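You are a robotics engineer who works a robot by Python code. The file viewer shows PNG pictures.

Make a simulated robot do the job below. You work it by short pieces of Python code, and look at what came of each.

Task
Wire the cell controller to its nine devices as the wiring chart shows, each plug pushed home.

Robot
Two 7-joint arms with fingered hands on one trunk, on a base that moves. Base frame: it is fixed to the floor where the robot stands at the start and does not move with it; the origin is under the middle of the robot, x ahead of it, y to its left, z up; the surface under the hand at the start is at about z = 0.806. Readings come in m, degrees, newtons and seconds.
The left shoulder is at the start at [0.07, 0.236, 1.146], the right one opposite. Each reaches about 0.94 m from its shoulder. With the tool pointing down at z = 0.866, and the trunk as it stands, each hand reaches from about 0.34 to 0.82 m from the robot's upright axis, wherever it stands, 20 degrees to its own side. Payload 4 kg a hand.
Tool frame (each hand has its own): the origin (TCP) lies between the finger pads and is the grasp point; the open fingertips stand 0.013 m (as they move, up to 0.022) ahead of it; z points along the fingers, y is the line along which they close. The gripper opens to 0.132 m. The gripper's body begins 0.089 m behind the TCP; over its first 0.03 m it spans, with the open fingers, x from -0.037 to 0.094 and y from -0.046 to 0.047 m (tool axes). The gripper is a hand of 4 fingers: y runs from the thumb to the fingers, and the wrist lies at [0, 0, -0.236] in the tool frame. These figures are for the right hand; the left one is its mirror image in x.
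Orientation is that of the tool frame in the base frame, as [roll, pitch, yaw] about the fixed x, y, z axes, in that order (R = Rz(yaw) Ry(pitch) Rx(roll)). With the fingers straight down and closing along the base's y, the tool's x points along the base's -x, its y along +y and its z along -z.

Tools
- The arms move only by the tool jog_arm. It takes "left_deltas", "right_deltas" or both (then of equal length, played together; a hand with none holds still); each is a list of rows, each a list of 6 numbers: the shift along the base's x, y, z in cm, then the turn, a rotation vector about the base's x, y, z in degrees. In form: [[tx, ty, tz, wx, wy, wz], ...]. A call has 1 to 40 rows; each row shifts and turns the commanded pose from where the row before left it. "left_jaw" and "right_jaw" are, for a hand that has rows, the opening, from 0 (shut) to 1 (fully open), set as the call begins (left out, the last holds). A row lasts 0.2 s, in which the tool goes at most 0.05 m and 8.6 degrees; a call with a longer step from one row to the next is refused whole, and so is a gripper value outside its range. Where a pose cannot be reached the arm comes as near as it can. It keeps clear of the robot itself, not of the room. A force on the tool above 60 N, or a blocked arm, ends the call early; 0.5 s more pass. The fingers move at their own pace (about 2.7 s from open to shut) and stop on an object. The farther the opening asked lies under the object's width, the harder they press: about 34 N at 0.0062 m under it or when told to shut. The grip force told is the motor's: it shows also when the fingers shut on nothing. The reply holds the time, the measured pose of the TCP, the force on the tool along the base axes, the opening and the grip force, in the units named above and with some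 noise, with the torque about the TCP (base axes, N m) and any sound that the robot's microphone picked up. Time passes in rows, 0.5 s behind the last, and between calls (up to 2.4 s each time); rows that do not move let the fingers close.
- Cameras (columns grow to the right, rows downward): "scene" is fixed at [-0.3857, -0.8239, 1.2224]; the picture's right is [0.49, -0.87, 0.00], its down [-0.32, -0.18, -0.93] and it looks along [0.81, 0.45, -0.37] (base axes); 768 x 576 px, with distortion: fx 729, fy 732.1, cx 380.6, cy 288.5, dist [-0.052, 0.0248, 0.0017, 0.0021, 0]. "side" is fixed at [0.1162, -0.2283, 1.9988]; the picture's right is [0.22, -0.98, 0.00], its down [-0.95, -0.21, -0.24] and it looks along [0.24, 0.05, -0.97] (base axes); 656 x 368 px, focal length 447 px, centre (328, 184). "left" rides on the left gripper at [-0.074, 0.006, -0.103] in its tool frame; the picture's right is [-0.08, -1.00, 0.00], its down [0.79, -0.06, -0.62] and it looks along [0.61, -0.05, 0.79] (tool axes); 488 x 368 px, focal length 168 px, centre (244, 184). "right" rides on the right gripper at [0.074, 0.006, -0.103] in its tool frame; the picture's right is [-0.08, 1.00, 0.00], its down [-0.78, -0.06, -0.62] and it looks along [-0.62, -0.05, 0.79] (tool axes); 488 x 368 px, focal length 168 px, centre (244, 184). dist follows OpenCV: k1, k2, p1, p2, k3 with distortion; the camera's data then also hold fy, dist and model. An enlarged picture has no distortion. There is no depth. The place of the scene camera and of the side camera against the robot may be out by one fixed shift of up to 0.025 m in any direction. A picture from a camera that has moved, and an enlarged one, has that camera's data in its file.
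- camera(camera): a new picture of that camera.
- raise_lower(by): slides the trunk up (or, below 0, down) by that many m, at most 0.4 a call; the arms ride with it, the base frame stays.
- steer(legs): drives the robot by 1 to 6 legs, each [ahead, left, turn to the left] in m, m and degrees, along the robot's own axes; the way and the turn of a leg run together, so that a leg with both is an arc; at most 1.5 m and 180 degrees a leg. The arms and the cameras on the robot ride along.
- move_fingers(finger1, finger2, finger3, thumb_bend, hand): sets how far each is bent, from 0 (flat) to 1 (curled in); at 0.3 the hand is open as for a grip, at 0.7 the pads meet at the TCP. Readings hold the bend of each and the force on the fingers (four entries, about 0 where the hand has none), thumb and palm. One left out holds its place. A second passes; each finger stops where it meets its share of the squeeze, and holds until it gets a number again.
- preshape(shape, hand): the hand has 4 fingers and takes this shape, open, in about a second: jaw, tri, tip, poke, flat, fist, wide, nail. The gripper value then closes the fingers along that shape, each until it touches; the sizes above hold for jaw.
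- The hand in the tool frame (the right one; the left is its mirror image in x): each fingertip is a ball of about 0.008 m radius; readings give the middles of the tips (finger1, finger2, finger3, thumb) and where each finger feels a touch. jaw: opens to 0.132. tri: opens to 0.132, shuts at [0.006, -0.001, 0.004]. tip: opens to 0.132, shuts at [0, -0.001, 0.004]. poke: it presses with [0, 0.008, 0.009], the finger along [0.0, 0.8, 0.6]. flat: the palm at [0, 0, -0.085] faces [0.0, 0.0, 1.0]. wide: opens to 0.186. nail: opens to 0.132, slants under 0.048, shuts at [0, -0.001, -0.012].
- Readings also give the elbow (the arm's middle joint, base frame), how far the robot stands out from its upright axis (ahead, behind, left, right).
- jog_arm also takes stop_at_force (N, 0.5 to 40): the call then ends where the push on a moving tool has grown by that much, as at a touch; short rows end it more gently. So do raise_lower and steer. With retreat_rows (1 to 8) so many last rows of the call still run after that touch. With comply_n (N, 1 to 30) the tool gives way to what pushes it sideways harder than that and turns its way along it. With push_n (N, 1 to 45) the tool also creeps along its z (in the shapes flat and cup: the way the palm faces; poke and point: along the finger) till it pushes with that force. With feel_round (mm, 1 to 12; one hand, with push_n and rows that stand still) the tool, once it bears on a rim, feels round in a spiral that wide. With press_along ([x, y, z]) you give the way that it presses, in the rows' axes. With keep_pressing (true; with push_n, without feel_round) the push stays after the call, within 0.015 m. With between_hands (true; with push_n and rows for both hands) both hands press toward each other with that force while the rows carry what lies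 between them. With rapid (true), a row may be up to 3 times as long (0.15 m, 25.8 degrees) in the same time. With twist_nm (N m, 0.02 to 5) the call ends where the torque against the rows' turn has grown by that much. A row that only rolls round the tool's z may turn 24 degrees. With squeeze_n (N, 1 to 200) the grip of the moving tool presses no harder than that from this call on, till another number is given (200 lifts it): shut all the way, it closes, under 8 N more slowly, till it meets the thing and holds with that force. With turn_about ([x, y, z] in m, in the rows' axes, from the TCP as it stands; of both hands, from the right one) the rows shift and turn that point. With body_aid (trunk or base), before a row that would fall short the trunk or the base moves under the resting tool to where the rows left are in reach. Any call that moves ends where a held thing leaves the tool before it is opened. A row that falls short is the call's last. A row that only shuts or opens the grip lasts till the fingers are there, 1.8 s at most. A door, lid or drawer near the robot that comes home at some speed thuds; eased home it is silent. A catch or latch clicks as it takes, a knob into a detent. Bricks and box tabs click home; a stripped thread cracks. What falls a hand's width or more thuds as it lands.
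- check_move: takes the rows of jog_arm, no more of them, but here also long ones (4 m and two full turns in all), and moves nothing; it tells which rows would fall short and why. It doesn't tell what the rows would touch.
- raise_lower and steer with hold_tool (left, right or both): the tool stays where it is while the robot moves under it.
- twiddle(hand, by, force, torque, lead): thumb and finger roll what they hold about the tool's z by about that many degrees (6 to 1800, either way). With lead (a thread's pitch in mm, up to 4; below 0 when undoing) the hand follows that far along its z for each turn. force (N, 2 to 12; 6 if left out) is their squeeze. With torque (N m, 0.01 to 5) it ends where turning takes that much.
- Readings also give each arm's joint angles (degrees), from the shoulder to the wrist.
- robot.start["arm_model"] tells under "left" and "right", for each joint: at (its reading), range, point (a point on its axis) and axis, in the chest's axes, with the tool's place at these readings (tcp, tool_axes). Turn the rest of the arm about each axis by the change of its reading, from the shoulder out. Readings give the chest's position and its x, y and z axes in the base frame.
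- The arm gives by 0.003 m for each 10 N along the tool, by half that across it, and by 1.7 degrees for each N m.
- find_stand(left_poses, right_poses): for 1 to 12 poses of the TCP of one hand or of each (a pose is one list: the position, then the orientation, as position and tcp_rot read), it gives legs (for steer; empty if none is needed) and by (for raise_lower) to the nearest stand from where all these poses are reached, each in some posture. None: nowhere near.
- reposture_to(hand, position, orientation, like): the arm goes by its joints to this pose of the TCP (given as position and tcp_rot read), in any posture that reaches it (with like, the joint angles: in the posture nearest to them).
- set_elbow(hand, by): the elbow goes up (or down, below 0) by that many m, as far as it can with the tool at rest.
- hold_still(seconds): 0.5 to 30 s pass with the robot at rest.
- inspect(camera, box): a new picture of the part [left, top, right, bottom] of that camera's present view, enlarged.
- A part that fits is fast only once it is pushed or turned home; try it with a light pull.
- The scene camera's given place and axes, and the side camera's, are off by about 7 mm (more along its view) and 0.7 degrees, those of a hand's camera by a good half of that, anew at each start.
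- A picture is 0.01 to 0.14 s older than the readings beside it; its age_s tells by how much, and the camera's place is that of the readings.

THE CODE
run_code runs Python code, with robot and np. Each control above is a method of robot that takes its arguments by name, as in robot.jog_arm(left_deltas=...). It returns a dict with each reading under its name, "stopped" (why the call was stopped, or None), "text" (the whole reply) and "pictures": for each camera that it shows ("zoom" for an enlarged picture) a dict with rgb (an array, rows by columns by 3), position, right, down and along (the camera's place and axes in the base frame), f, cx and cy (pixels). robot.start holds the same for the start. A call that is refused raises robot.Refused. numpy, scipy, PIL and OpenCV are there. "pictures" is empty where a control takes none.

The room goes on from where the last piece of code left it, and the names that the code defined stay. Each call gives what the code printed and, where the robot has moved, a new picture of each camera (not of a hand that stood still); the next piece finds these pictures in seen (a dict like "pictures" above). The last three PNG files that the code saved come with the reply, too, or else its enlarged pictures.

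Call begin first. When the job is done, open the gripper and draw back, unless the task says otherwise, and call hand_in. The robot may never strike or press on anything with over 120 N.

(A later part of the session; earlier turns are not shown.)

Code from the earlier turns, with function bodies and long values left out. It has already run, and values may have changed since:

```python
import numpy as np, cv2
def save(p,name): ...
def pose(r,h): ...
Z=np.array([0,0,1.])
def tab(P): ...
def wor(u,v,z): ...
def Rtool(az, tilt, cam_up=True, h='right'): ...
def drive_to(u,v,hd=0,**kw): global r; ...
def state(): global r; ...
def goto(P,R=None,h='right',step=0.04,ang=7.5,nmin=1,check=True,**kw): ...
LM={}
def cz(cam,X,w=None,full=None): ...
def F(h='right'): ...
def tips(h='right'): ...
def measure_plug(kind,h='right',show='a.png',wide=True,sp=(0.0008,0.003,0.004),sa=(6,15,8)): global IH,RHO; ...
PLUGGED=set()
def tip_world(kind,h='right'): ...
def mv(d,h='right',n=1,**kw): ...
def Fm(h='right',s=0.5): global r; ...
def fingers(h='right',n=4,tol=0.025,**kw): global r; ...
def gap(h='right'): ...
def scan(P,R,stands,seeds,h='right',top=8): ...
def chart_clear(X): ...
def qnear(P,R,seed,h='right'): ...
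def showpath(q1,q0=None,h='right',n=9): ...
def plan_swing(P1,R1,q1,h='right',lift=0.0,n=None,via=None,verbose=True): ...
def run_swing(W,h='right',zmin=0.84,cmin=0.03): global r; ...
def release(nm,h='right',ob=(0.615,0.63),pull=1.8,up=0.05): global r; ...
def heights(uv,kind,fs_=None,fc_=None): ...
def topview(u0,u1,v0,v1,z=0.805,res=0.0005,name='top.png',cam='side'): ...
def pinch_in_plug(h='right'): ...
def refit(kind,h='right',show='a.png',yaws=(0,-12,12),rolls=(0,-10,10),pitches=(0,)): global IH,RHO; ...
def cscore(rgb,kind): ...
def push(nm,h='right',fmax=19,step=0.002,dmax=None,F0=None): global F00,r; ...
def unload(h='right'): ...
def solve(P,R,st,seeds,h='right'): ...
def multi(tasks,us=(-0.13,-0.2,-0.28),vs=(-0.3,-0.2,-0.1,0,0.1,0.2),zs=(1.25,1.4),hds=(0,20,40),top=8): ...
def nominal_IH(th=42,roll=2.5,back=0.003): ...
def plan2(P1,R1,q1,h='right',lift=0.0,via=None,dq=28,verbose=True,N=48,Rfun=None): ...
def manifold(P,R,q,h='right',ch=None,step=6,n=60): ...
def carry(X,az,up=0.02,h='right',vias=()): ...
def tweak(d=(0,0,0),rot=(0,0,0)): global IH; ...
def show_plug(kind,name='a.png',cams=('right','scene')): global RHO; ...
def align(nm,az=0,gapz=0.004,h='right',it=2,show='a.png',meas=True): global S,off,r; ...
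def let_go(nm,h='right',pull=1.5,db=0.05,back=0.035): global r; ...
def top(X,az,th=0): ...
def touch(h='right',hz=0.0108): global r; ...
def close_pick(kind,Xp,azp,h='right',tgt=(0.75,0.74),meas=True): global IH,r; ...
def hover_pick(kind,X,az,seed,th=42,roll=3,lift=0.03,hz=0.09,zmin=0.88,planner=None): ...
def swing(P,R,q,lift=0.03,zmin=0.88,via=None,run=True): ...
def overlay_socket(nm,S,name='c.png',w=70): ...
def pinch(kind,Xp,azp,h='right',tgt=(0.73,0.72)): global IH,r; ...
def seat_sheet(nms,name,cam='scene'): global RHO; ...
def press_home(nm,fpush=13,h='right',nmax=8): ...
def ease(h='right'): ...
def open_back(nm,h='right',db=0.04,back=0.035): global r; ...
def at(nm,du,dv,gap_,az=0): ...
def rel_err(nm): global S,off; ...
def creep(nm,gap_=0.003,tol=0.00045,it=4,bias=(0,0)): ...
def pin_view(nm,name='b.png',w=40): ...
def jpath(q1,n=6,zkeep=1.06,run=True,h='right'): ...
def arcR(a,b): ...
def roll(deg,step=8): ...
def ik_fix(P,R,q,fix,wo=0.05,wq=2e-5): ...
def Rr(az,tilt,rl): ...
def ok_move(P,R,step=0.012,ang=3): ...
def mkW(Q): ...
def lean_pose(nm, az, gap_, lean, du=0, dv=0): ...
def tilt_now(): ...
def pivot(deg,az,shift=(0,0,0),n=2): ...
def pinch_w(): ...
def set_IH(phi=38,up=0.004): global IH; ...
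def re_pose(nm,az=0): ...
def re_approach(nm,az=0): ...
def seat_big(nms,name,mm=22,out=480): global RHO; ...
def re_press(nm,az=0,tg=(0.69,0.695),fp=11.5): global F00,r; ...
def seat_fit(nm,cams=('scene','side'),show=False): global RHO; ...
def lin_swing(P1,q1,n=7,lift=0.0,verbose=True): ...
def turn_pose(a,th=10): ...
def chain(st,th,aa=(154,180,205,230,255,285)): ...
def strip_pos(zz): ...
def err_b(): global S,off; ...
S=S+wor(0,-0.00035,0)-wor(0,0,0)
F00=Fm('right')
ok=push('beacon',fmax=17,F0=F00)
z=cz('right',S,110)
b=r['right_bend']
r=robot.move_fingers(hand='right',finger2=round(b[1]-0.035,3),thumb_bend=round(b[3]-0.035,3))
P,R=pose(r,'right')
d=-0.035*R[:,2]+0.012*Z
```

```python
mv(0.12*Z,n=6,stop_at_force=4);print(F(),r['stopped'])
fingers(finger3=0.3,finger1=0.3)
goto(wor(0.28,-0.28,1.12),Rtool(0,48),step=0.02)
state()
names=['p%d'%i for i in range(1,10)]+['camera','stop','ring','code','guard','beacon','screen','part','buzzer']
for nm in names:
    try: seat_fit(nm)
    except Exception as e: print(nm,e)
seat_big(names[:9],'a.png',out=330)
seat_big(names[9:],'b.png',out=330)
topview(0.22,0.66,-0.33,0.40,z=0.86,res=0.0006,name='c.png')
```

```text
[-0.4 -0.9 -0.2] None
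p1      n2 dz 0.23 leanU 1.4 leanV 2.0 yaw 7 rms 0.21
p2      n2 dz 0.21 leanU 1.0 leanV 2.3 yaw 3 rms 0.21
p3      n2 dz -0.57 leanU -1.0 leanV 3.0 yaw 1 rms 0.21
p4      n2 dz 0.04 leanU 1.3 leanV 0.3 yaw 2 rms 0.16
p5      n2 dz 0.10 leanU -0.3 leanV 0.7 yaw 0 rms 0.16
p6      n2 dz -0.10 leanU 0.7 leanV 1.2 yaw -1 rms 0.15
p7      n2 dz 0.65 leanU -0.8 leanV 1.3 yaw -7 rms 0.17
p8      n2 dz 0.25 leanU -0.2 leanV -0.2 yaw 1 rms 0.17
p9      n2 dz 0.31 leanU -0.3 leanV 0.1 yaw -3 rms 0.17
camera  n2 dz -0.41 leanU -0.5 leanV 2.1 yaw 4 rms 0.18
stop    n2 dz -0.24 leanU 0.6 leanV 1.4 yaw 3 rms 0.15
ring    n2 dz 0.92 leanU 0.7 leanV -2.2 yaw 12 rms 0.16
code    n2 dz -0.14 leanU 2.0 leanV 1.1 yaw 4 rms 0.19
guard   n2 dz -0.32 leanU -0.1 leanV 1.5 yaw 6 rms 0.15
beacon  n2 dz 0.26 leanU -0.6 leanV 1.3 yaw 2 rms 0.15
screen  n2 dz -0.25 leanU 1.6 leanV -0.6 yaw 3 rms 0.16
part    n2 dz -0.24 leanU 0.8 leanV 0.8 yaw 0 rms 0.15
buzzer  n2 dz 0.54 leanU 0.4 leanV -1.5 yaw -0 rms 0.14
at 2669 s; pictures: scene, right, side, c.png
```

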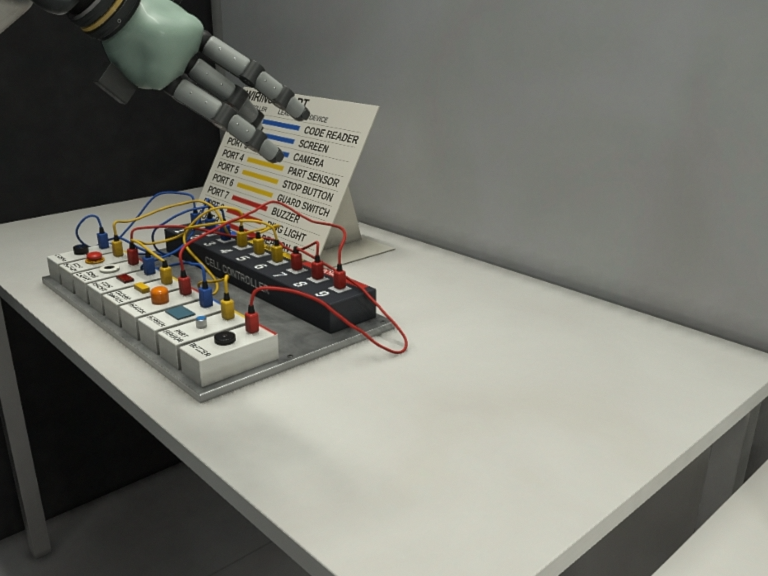

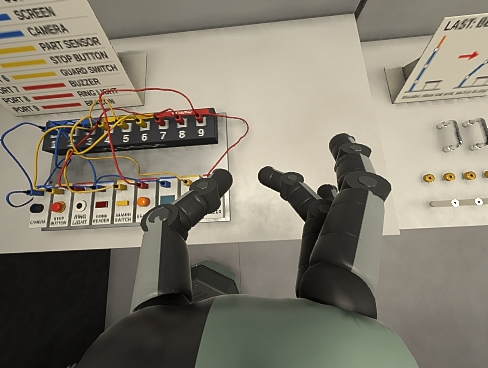

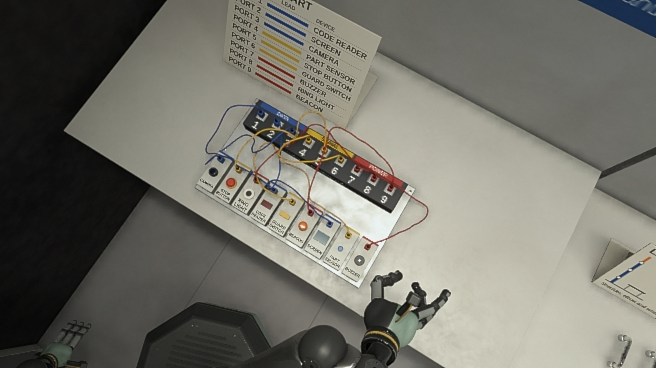

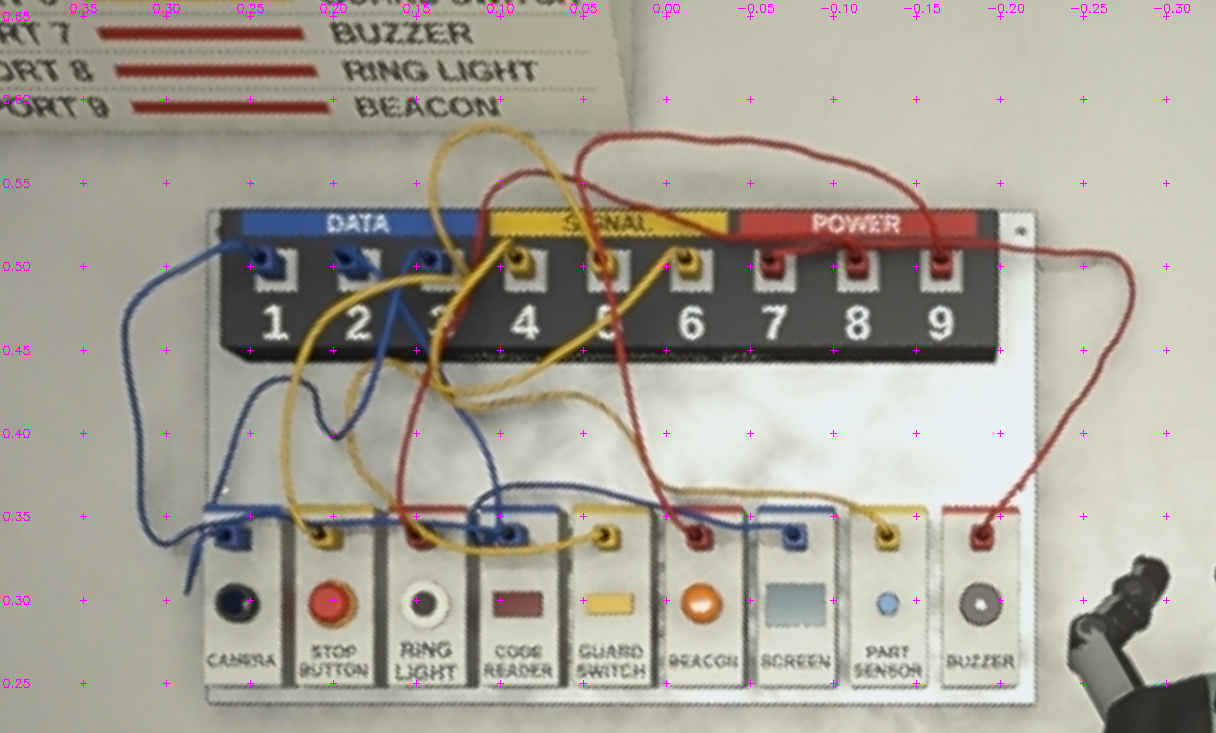

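```python
def sheet9(nms,name):
    ims=[]
    for nm in nms:
        z=cz('scene',LM[nm]+0.012*Z,44);im=z['rgb'];H,W=im.shape[:2]
        im=cv2.resize(im[:,(W-H)//2:(W+H)//2],(380,380),interpolation=cv2.INTER_AREA).copy();cv2.putText(im,nm,(6,24),0,0.8,(255,0,255),2);ims.append(im)
    save(np.vstack([np.hstack(ims[i:i+3]) for i in (0,3,6)]),name)
sheet9(names[:9],'a.png');sheet9(names[9:],'b.png')
z=cz('side',wor(0.68,0.17,0.93),200);save(z['rgb'],'c.png')
```

```text
at 2669 s; pictures: a.png, b.png, c.png
```

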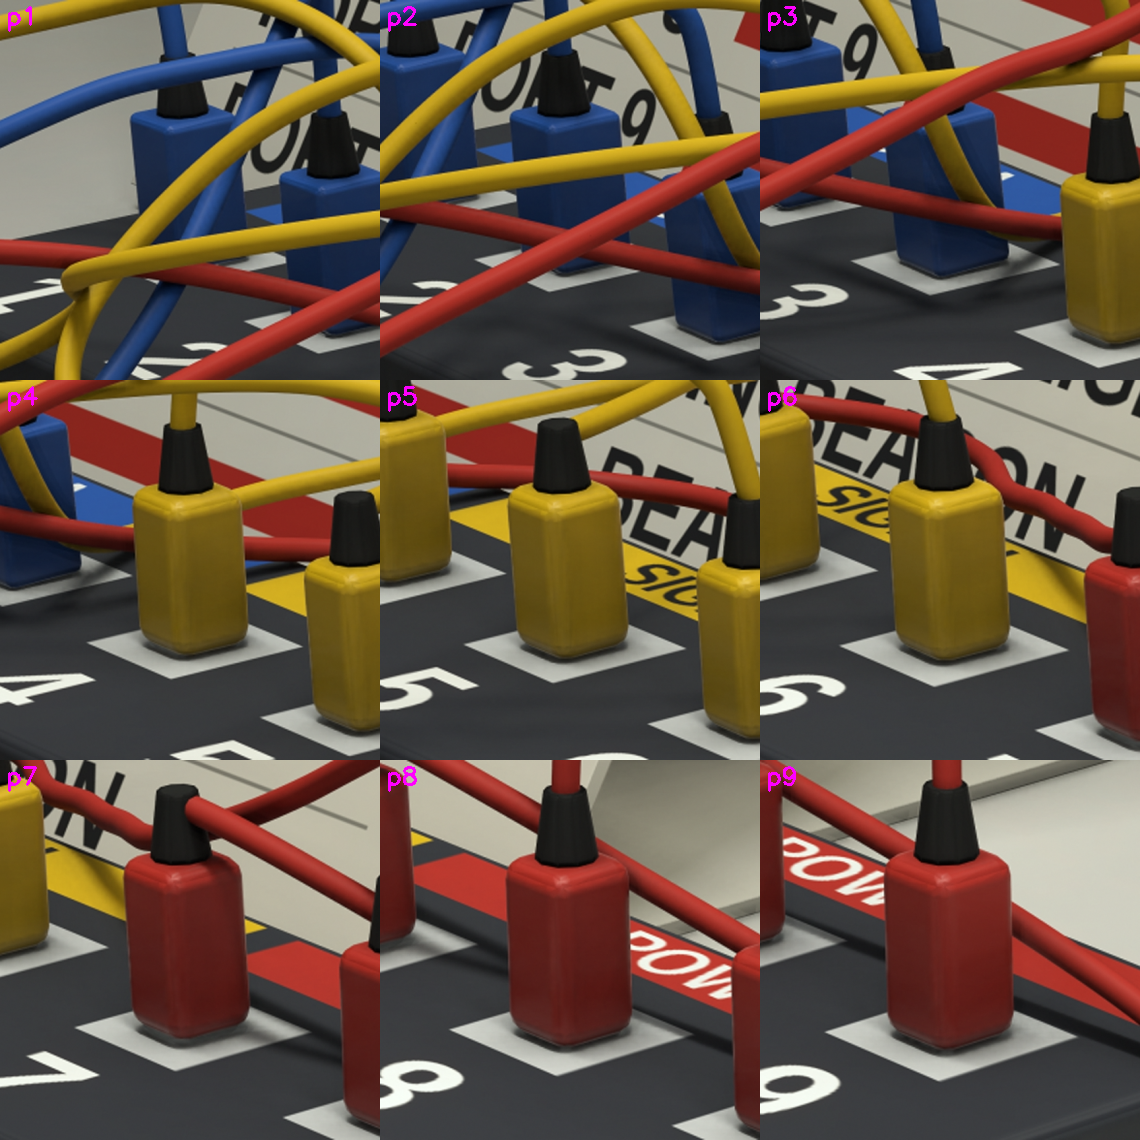

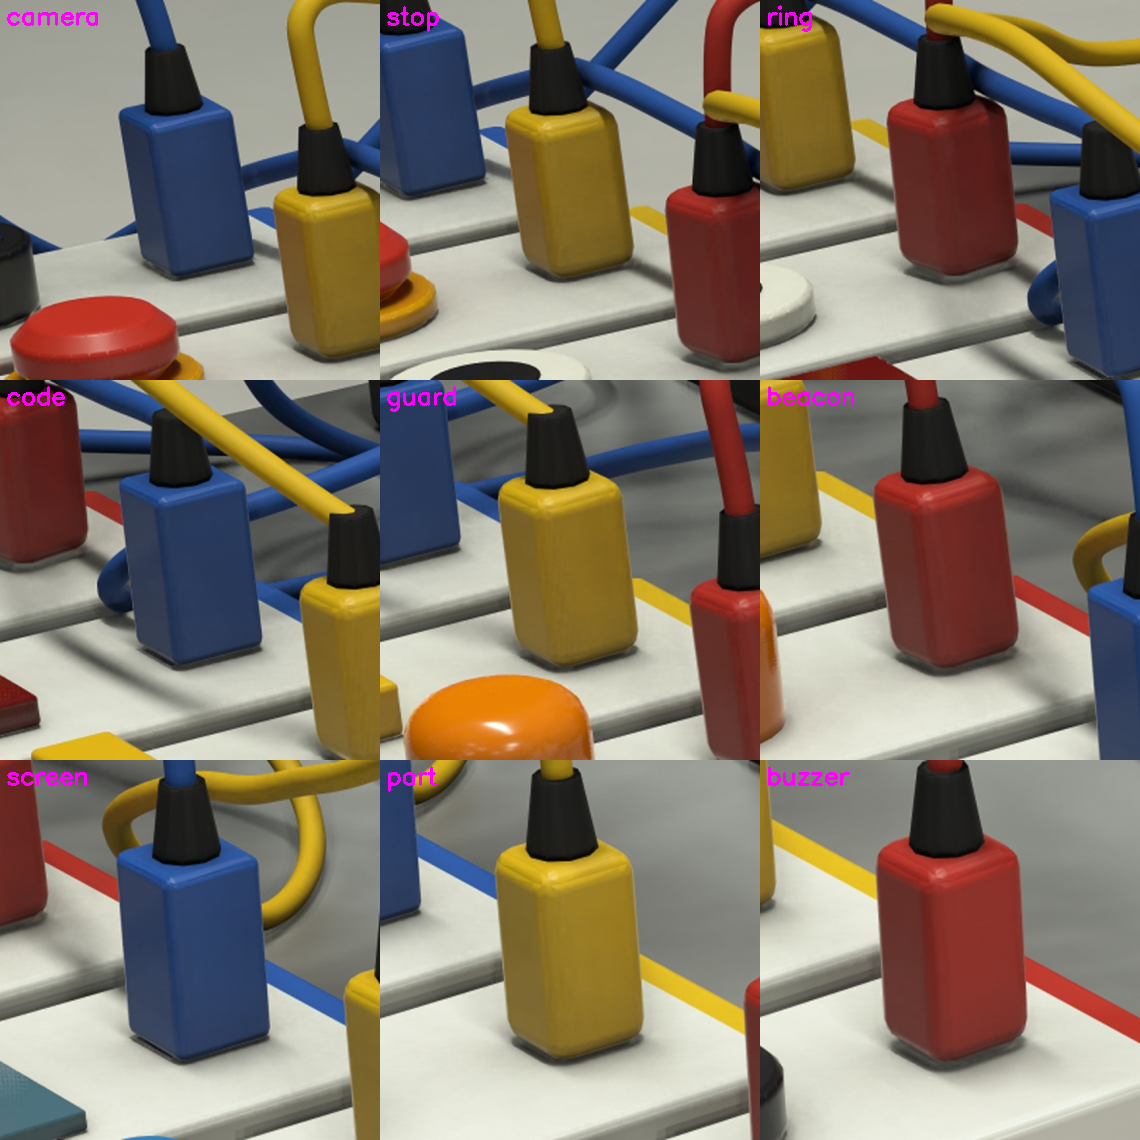

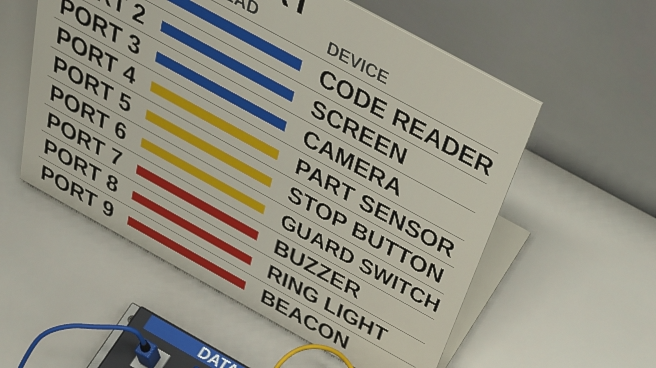

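```python
Pn=wor(0.33,0.10,1.10);Rn=Rtool(5,60)
print(ok_move(Pn,Rn))
goto(Pn,Rn,step=0.02,ang=3)
state()
z=cz('right',wor(0.42,0.14,0.87),210);save(cv2.resize(z['rgb'],None,fx=2.4,fy=2.4,interpolation=cv2.INTER_CUBIC),'a.png')
z=cz('right',wor(0.50,0.19,0.87),85);save(cv2.resize(z['rgb'],None,fx=2,fy=2,interpolation=cv2.INTER_CUBIC),'b.png')
for nm in ('p1','p2','p3'): seat_fit(nm,cams=('scene','side','right'))
```

```text
(False, 'right hand would fall short: row 8, 9, 10, 11, 12, 13, 14, 15, 16, 17, 18, 19, 20, 21, 22, 23, 24, 25, 26, 27, 28, 29, 30, 31, 32 (row 8: the arm woul')
Traceback (most recent call last):
  File "code383", line 3, in <module>
    goto(Pn,Rn,step=0.02,ang=3)
    ~~~~^^^^^^^^^^^^^^^^^^^^^^^
  File "code15", line 16, in goto
    if 'fall short' in t: raise RuntimeError(t)
                          ^^^^^^^^^^^^^^^^^^^^^
RuntimeError: right hand would fall short: row 5, 6, 7, 8, 9, 10, 11, 12, 13, 14, 15, 16, 17, 18, 19, 20 (row 5: the arm would meet the robot's body; short by 0.008 m and 0.0 degrees; another posture of the arm reaches the last pose; with body_aid the robot looks for a place from which the rows are in reach)
right fingertips at the last pose, as now bent (base frame): [[0.343, -0.086, 1.118], [0.344, -0.032, 1.099], [0.321, -0.081, 1.078], [0.352, 0.005, 1.099]]
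at 2669 s; pictures: scene, side
```

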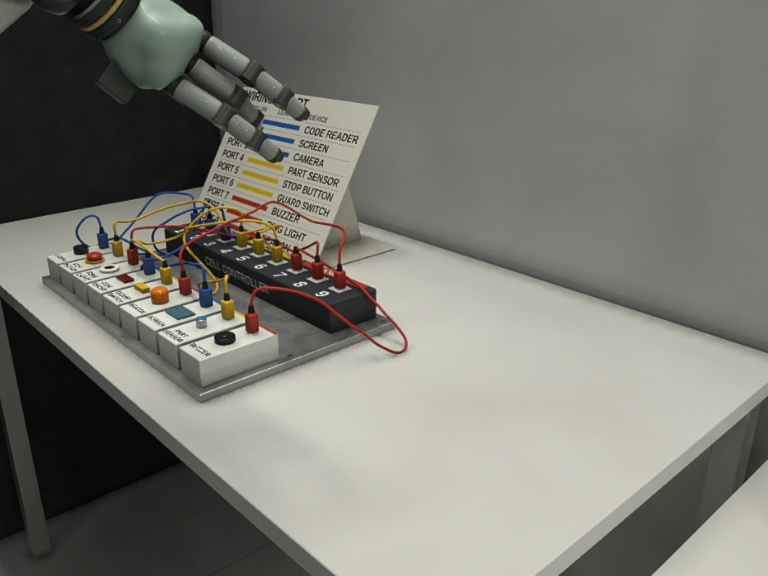

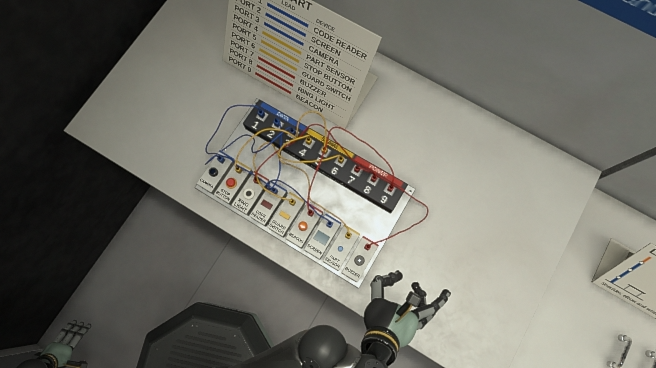

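```python
r=robot.preshape(shape='jaw',hand='right');print(tips('right').round(3))
drive_to(-0.33,0.31,20)
Pn=wor(0.31,0.07,1.10);Rn=Rtool(8,55)
okm=ok_move(Pn,Rn);print(okm)
if okm[0]: goto(Pn,Rn,step=0.02,ang=3)
state();print(tab(r['right_position']))
z=cz('right',wor(0.42,0.14,0.87),210);save(cv2.resize(z['rgb'],None,fx=2.4,fy=2.4,interpolation=cv2.INTER_CUBIC),'a.png')
z=cz('right',wor(0.50,0.19,0.87),85);save(cv2.resize(z['rgb'],None,fx=2,fy=2,interpolation=cv2.INTER_CUBIC),'b.png')
```

```text
[[ 0.3   -0.352  1.134]
 [ 0.286 -0.347  1.115]
 [ 0.27  -0.353  1.1  ]
 [ 0.285 -0.208  1.117]]
base [-0.33    0.3102  0.    ] 19.9 None
(False, "right hand would fall short: row 6, 7, 8, 9 (row 6: the arm would meet the robot's body; short by 0.011 m and 1.0 degrees; another posture of the arm ")
[ 0.2846 -0.0265  1.1213]
at 2673 s; pictures: scene, right, left, side, a.png, b.png
```

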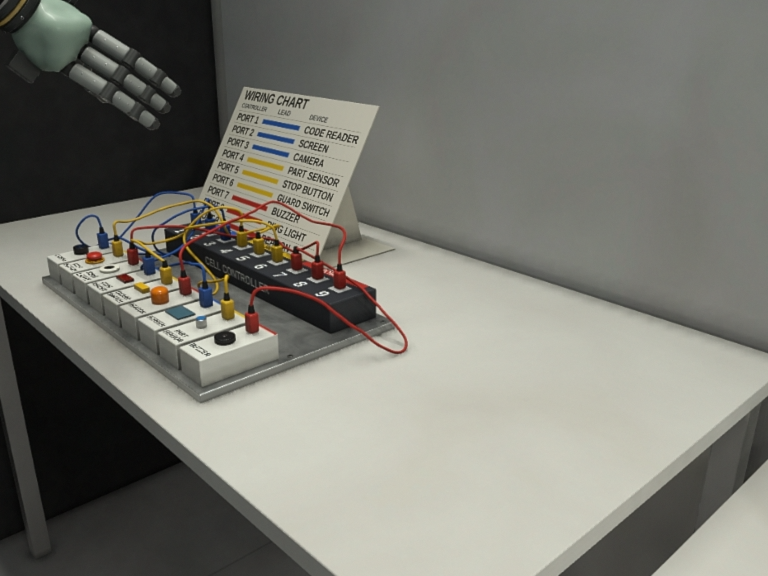

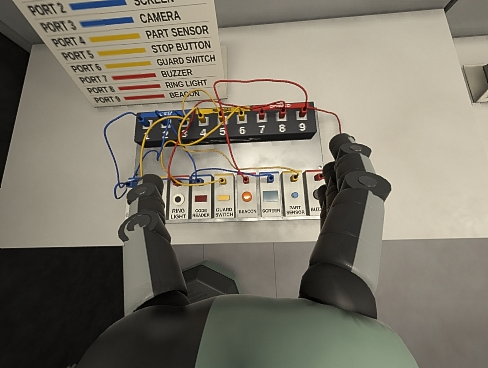

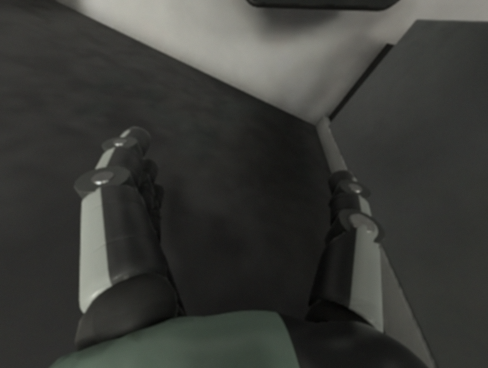

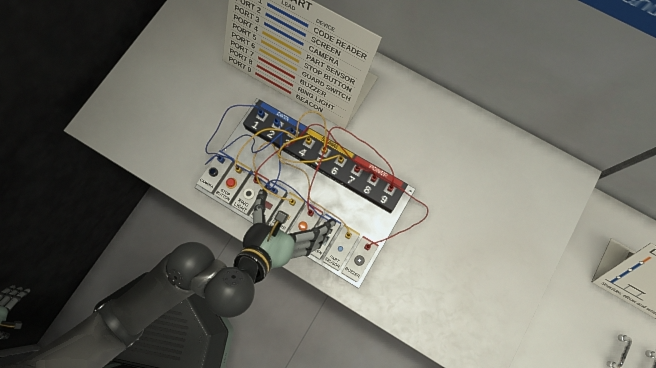

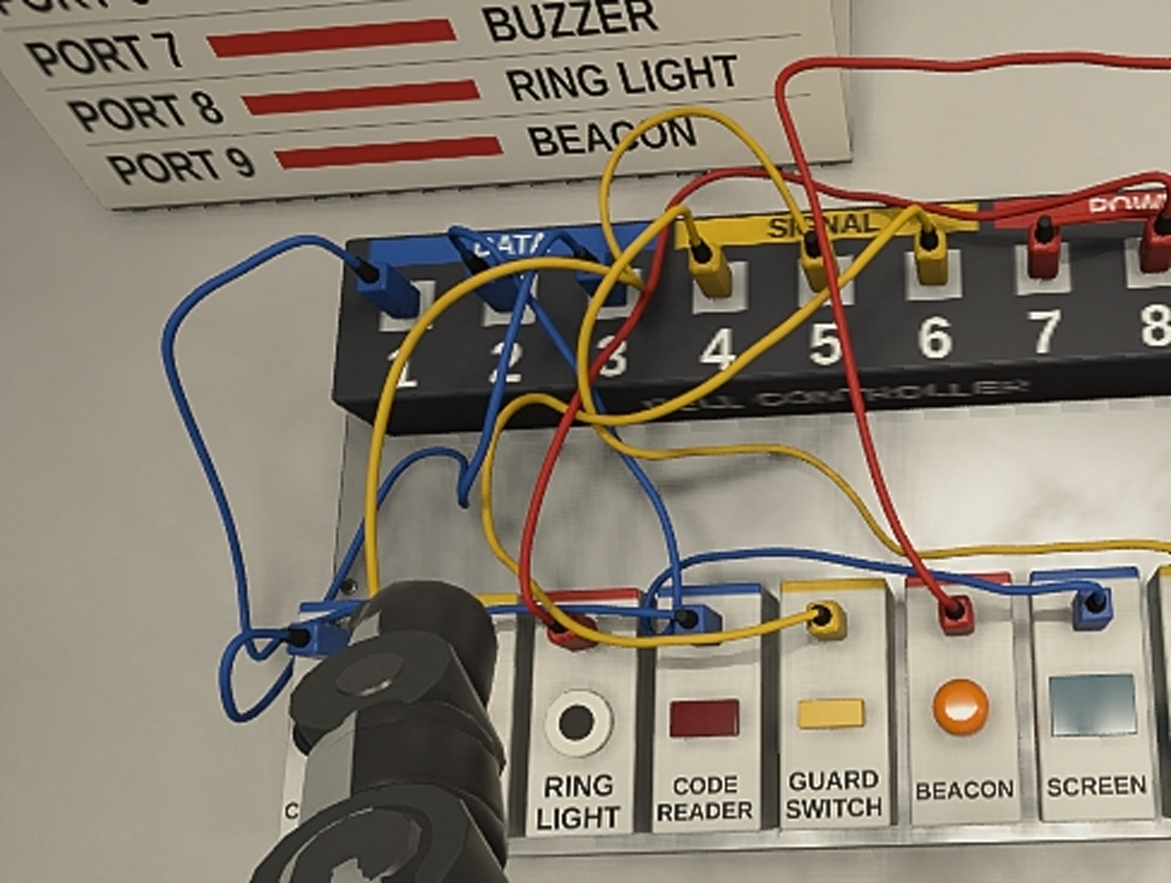

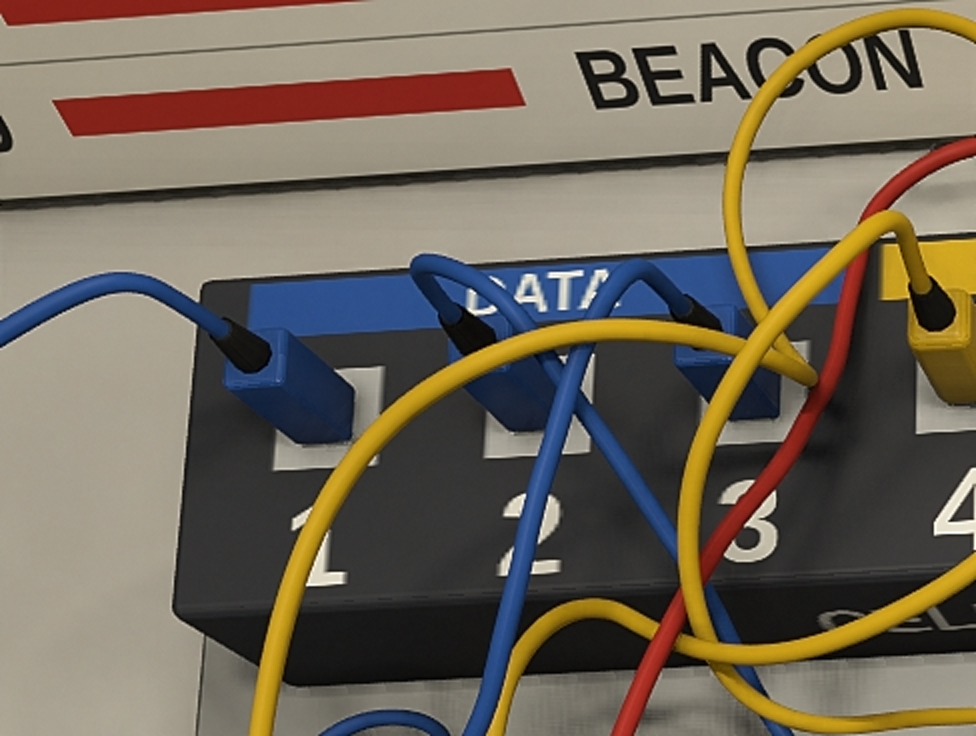

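```python
drive_to(-0.335,0.0,18)
Pn=wor(0.20,-0.40,1.16)
okm=ok_move(Pn,Rtool(0,48));print(okm)
if okm[0]: goto(Pn,Rtool(0,48),step=0.02,ang=3)
r=robot.hold_still(seconds=3)
print(tab(r['right_position']),r['right_opening'] if 'right_opening' in r else '',r['right_finger forces'],tab(r['left_position']))
for nm in names:
    try: seat_fit(nm)
    except Exception as e: print(nm,e)
z=cz('scene',wor(0.42,0.02,0.87),400);save(z['rgb'],'a.png')
```

```text
base [-0.3375  0.0028  0.    ] 18.799999999999997 None
(True, 'every row is in reach\nright fingertips at the last pose, as now bent (base frame): [[0.059, -0.517, 1.173], [0.044, -0.512, 1.156], [0.03, -0.507, 1.1')
[ 0.1996 -0.3987  1.1592]  [0.0, 0.0, 0.0, 0.0, 0.0, 0.0] [-0.3821  0.3711  0.5038]
p1      n2 dz 0.14 leanU 1.7 leanV 2.7 yaw 6 rms 0.21
p2      n2 dz 0.20 leanU 1.1 leanV 2.2 yaw 3 rms 0.21
p3      n2 dz -0.62 leanU -1.2 leanV 3.2 yaw 3 rms 0.21
p4      n2 dz 0.04 leanU 1.3 leanV 0.5 yaw 2 rms 0.16
p5      n2 dz 0.09 leanU -0.2 leanV 0.7 yaw 0 rms 0.16
p6      n2 dz -0.08 leanU 0.6 leanV 1.1 yaw -1 rms 0.16
p7      n2 dz 0.64 leanU -0.6 leanV 1.4 yaw -7 rms 0.17
p8      n2 dz 0.22 leanU -0.0 leanV -0.1 yaw 0 rms 0.18
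p9      n2 dz 0.33 leanU -0.3 leanV 0.0 yaw -3 rms 0.17
camera  n2 dz -0.42 leanU -0.4 leanV 2.1 yaw 4 rms 0.18
stop    n2 dz -0.23 leanU 0.5 leanV 1.2 yaw 4 rms 0.15
ring    n2 dz 0.91 leanU 0.6 leanV -2.2 yaw -78 rms 0.16
code    n2 dz -0.13 leanU 2.0 leanV 1.0 yaw 5 rms 0.19
guard   n2 dz -0.32 leanU -0.0 leanV 1.5 yaw 5 rms 0.15
beacon  n2 dz 0.30 leanU -0.7 leanV 1.0 yaw 2 rms 0.15
screen  n2 dz -0.25 leanU 1.6 leanV -0.6 yaw 3 rms 0.16
part    n2 dz -0.23 leanU 0.7 leanV 0.7 yaw -0 rms 0.15
buzzer  n2 dz 0.53 leanU 0.4 leanV -1.5 yaw -1 rms 0.14
at 2681 s; pictures: scene, right, left, side, a.png
```

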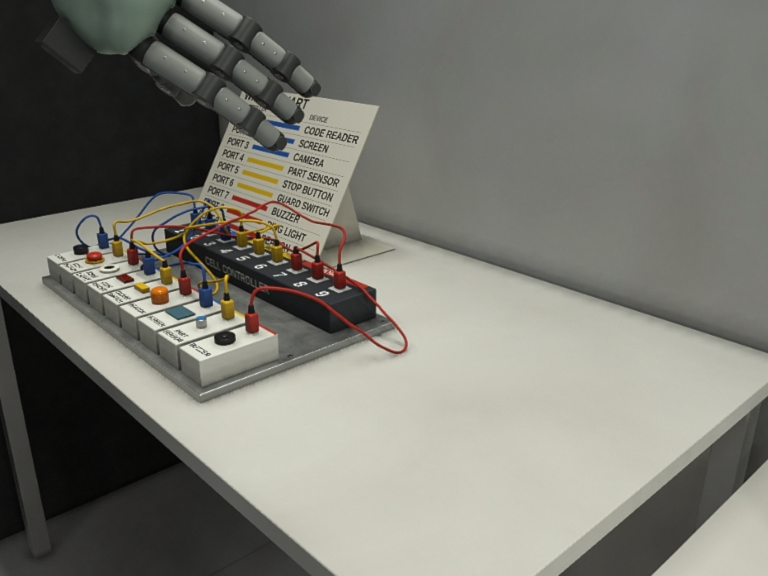

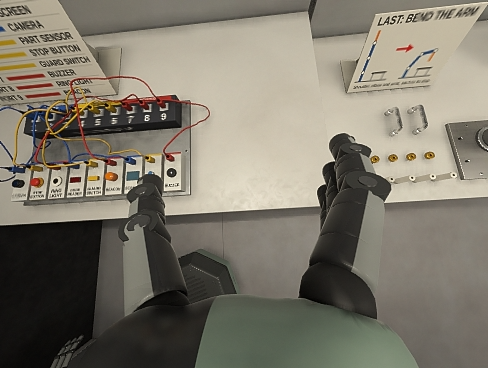

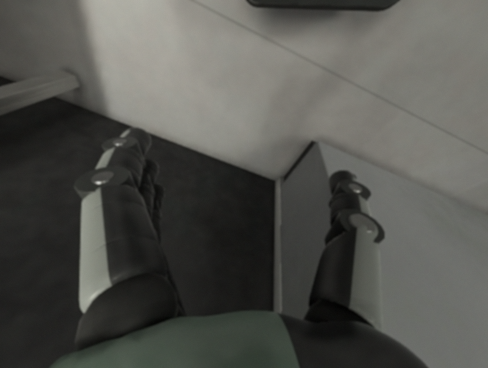

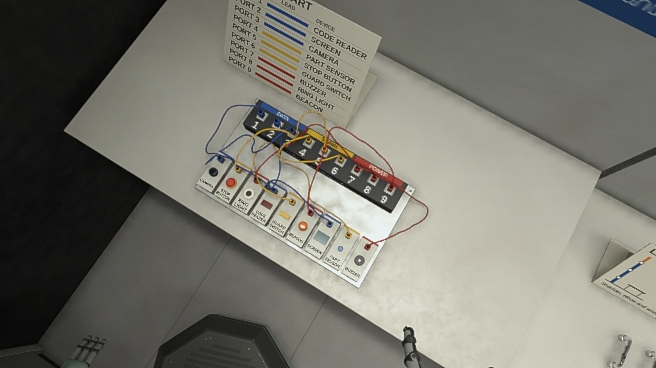

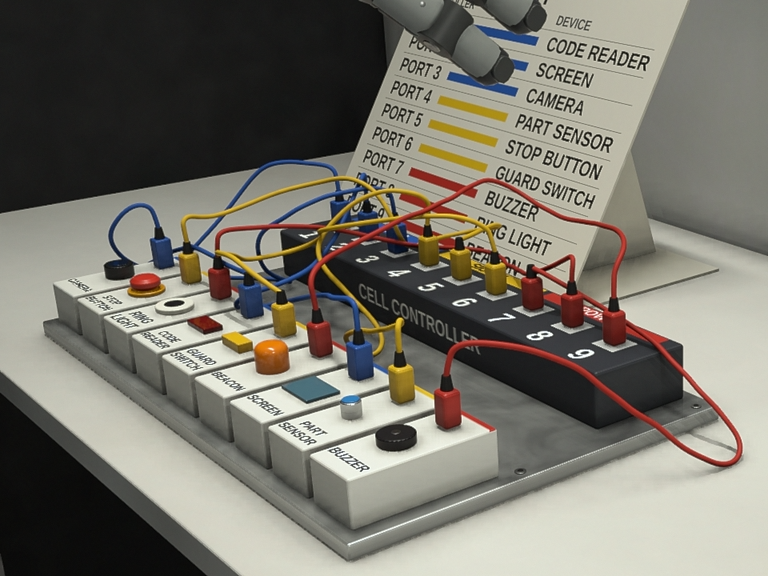

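Request:
hand_in()

```text
Handed in.
```

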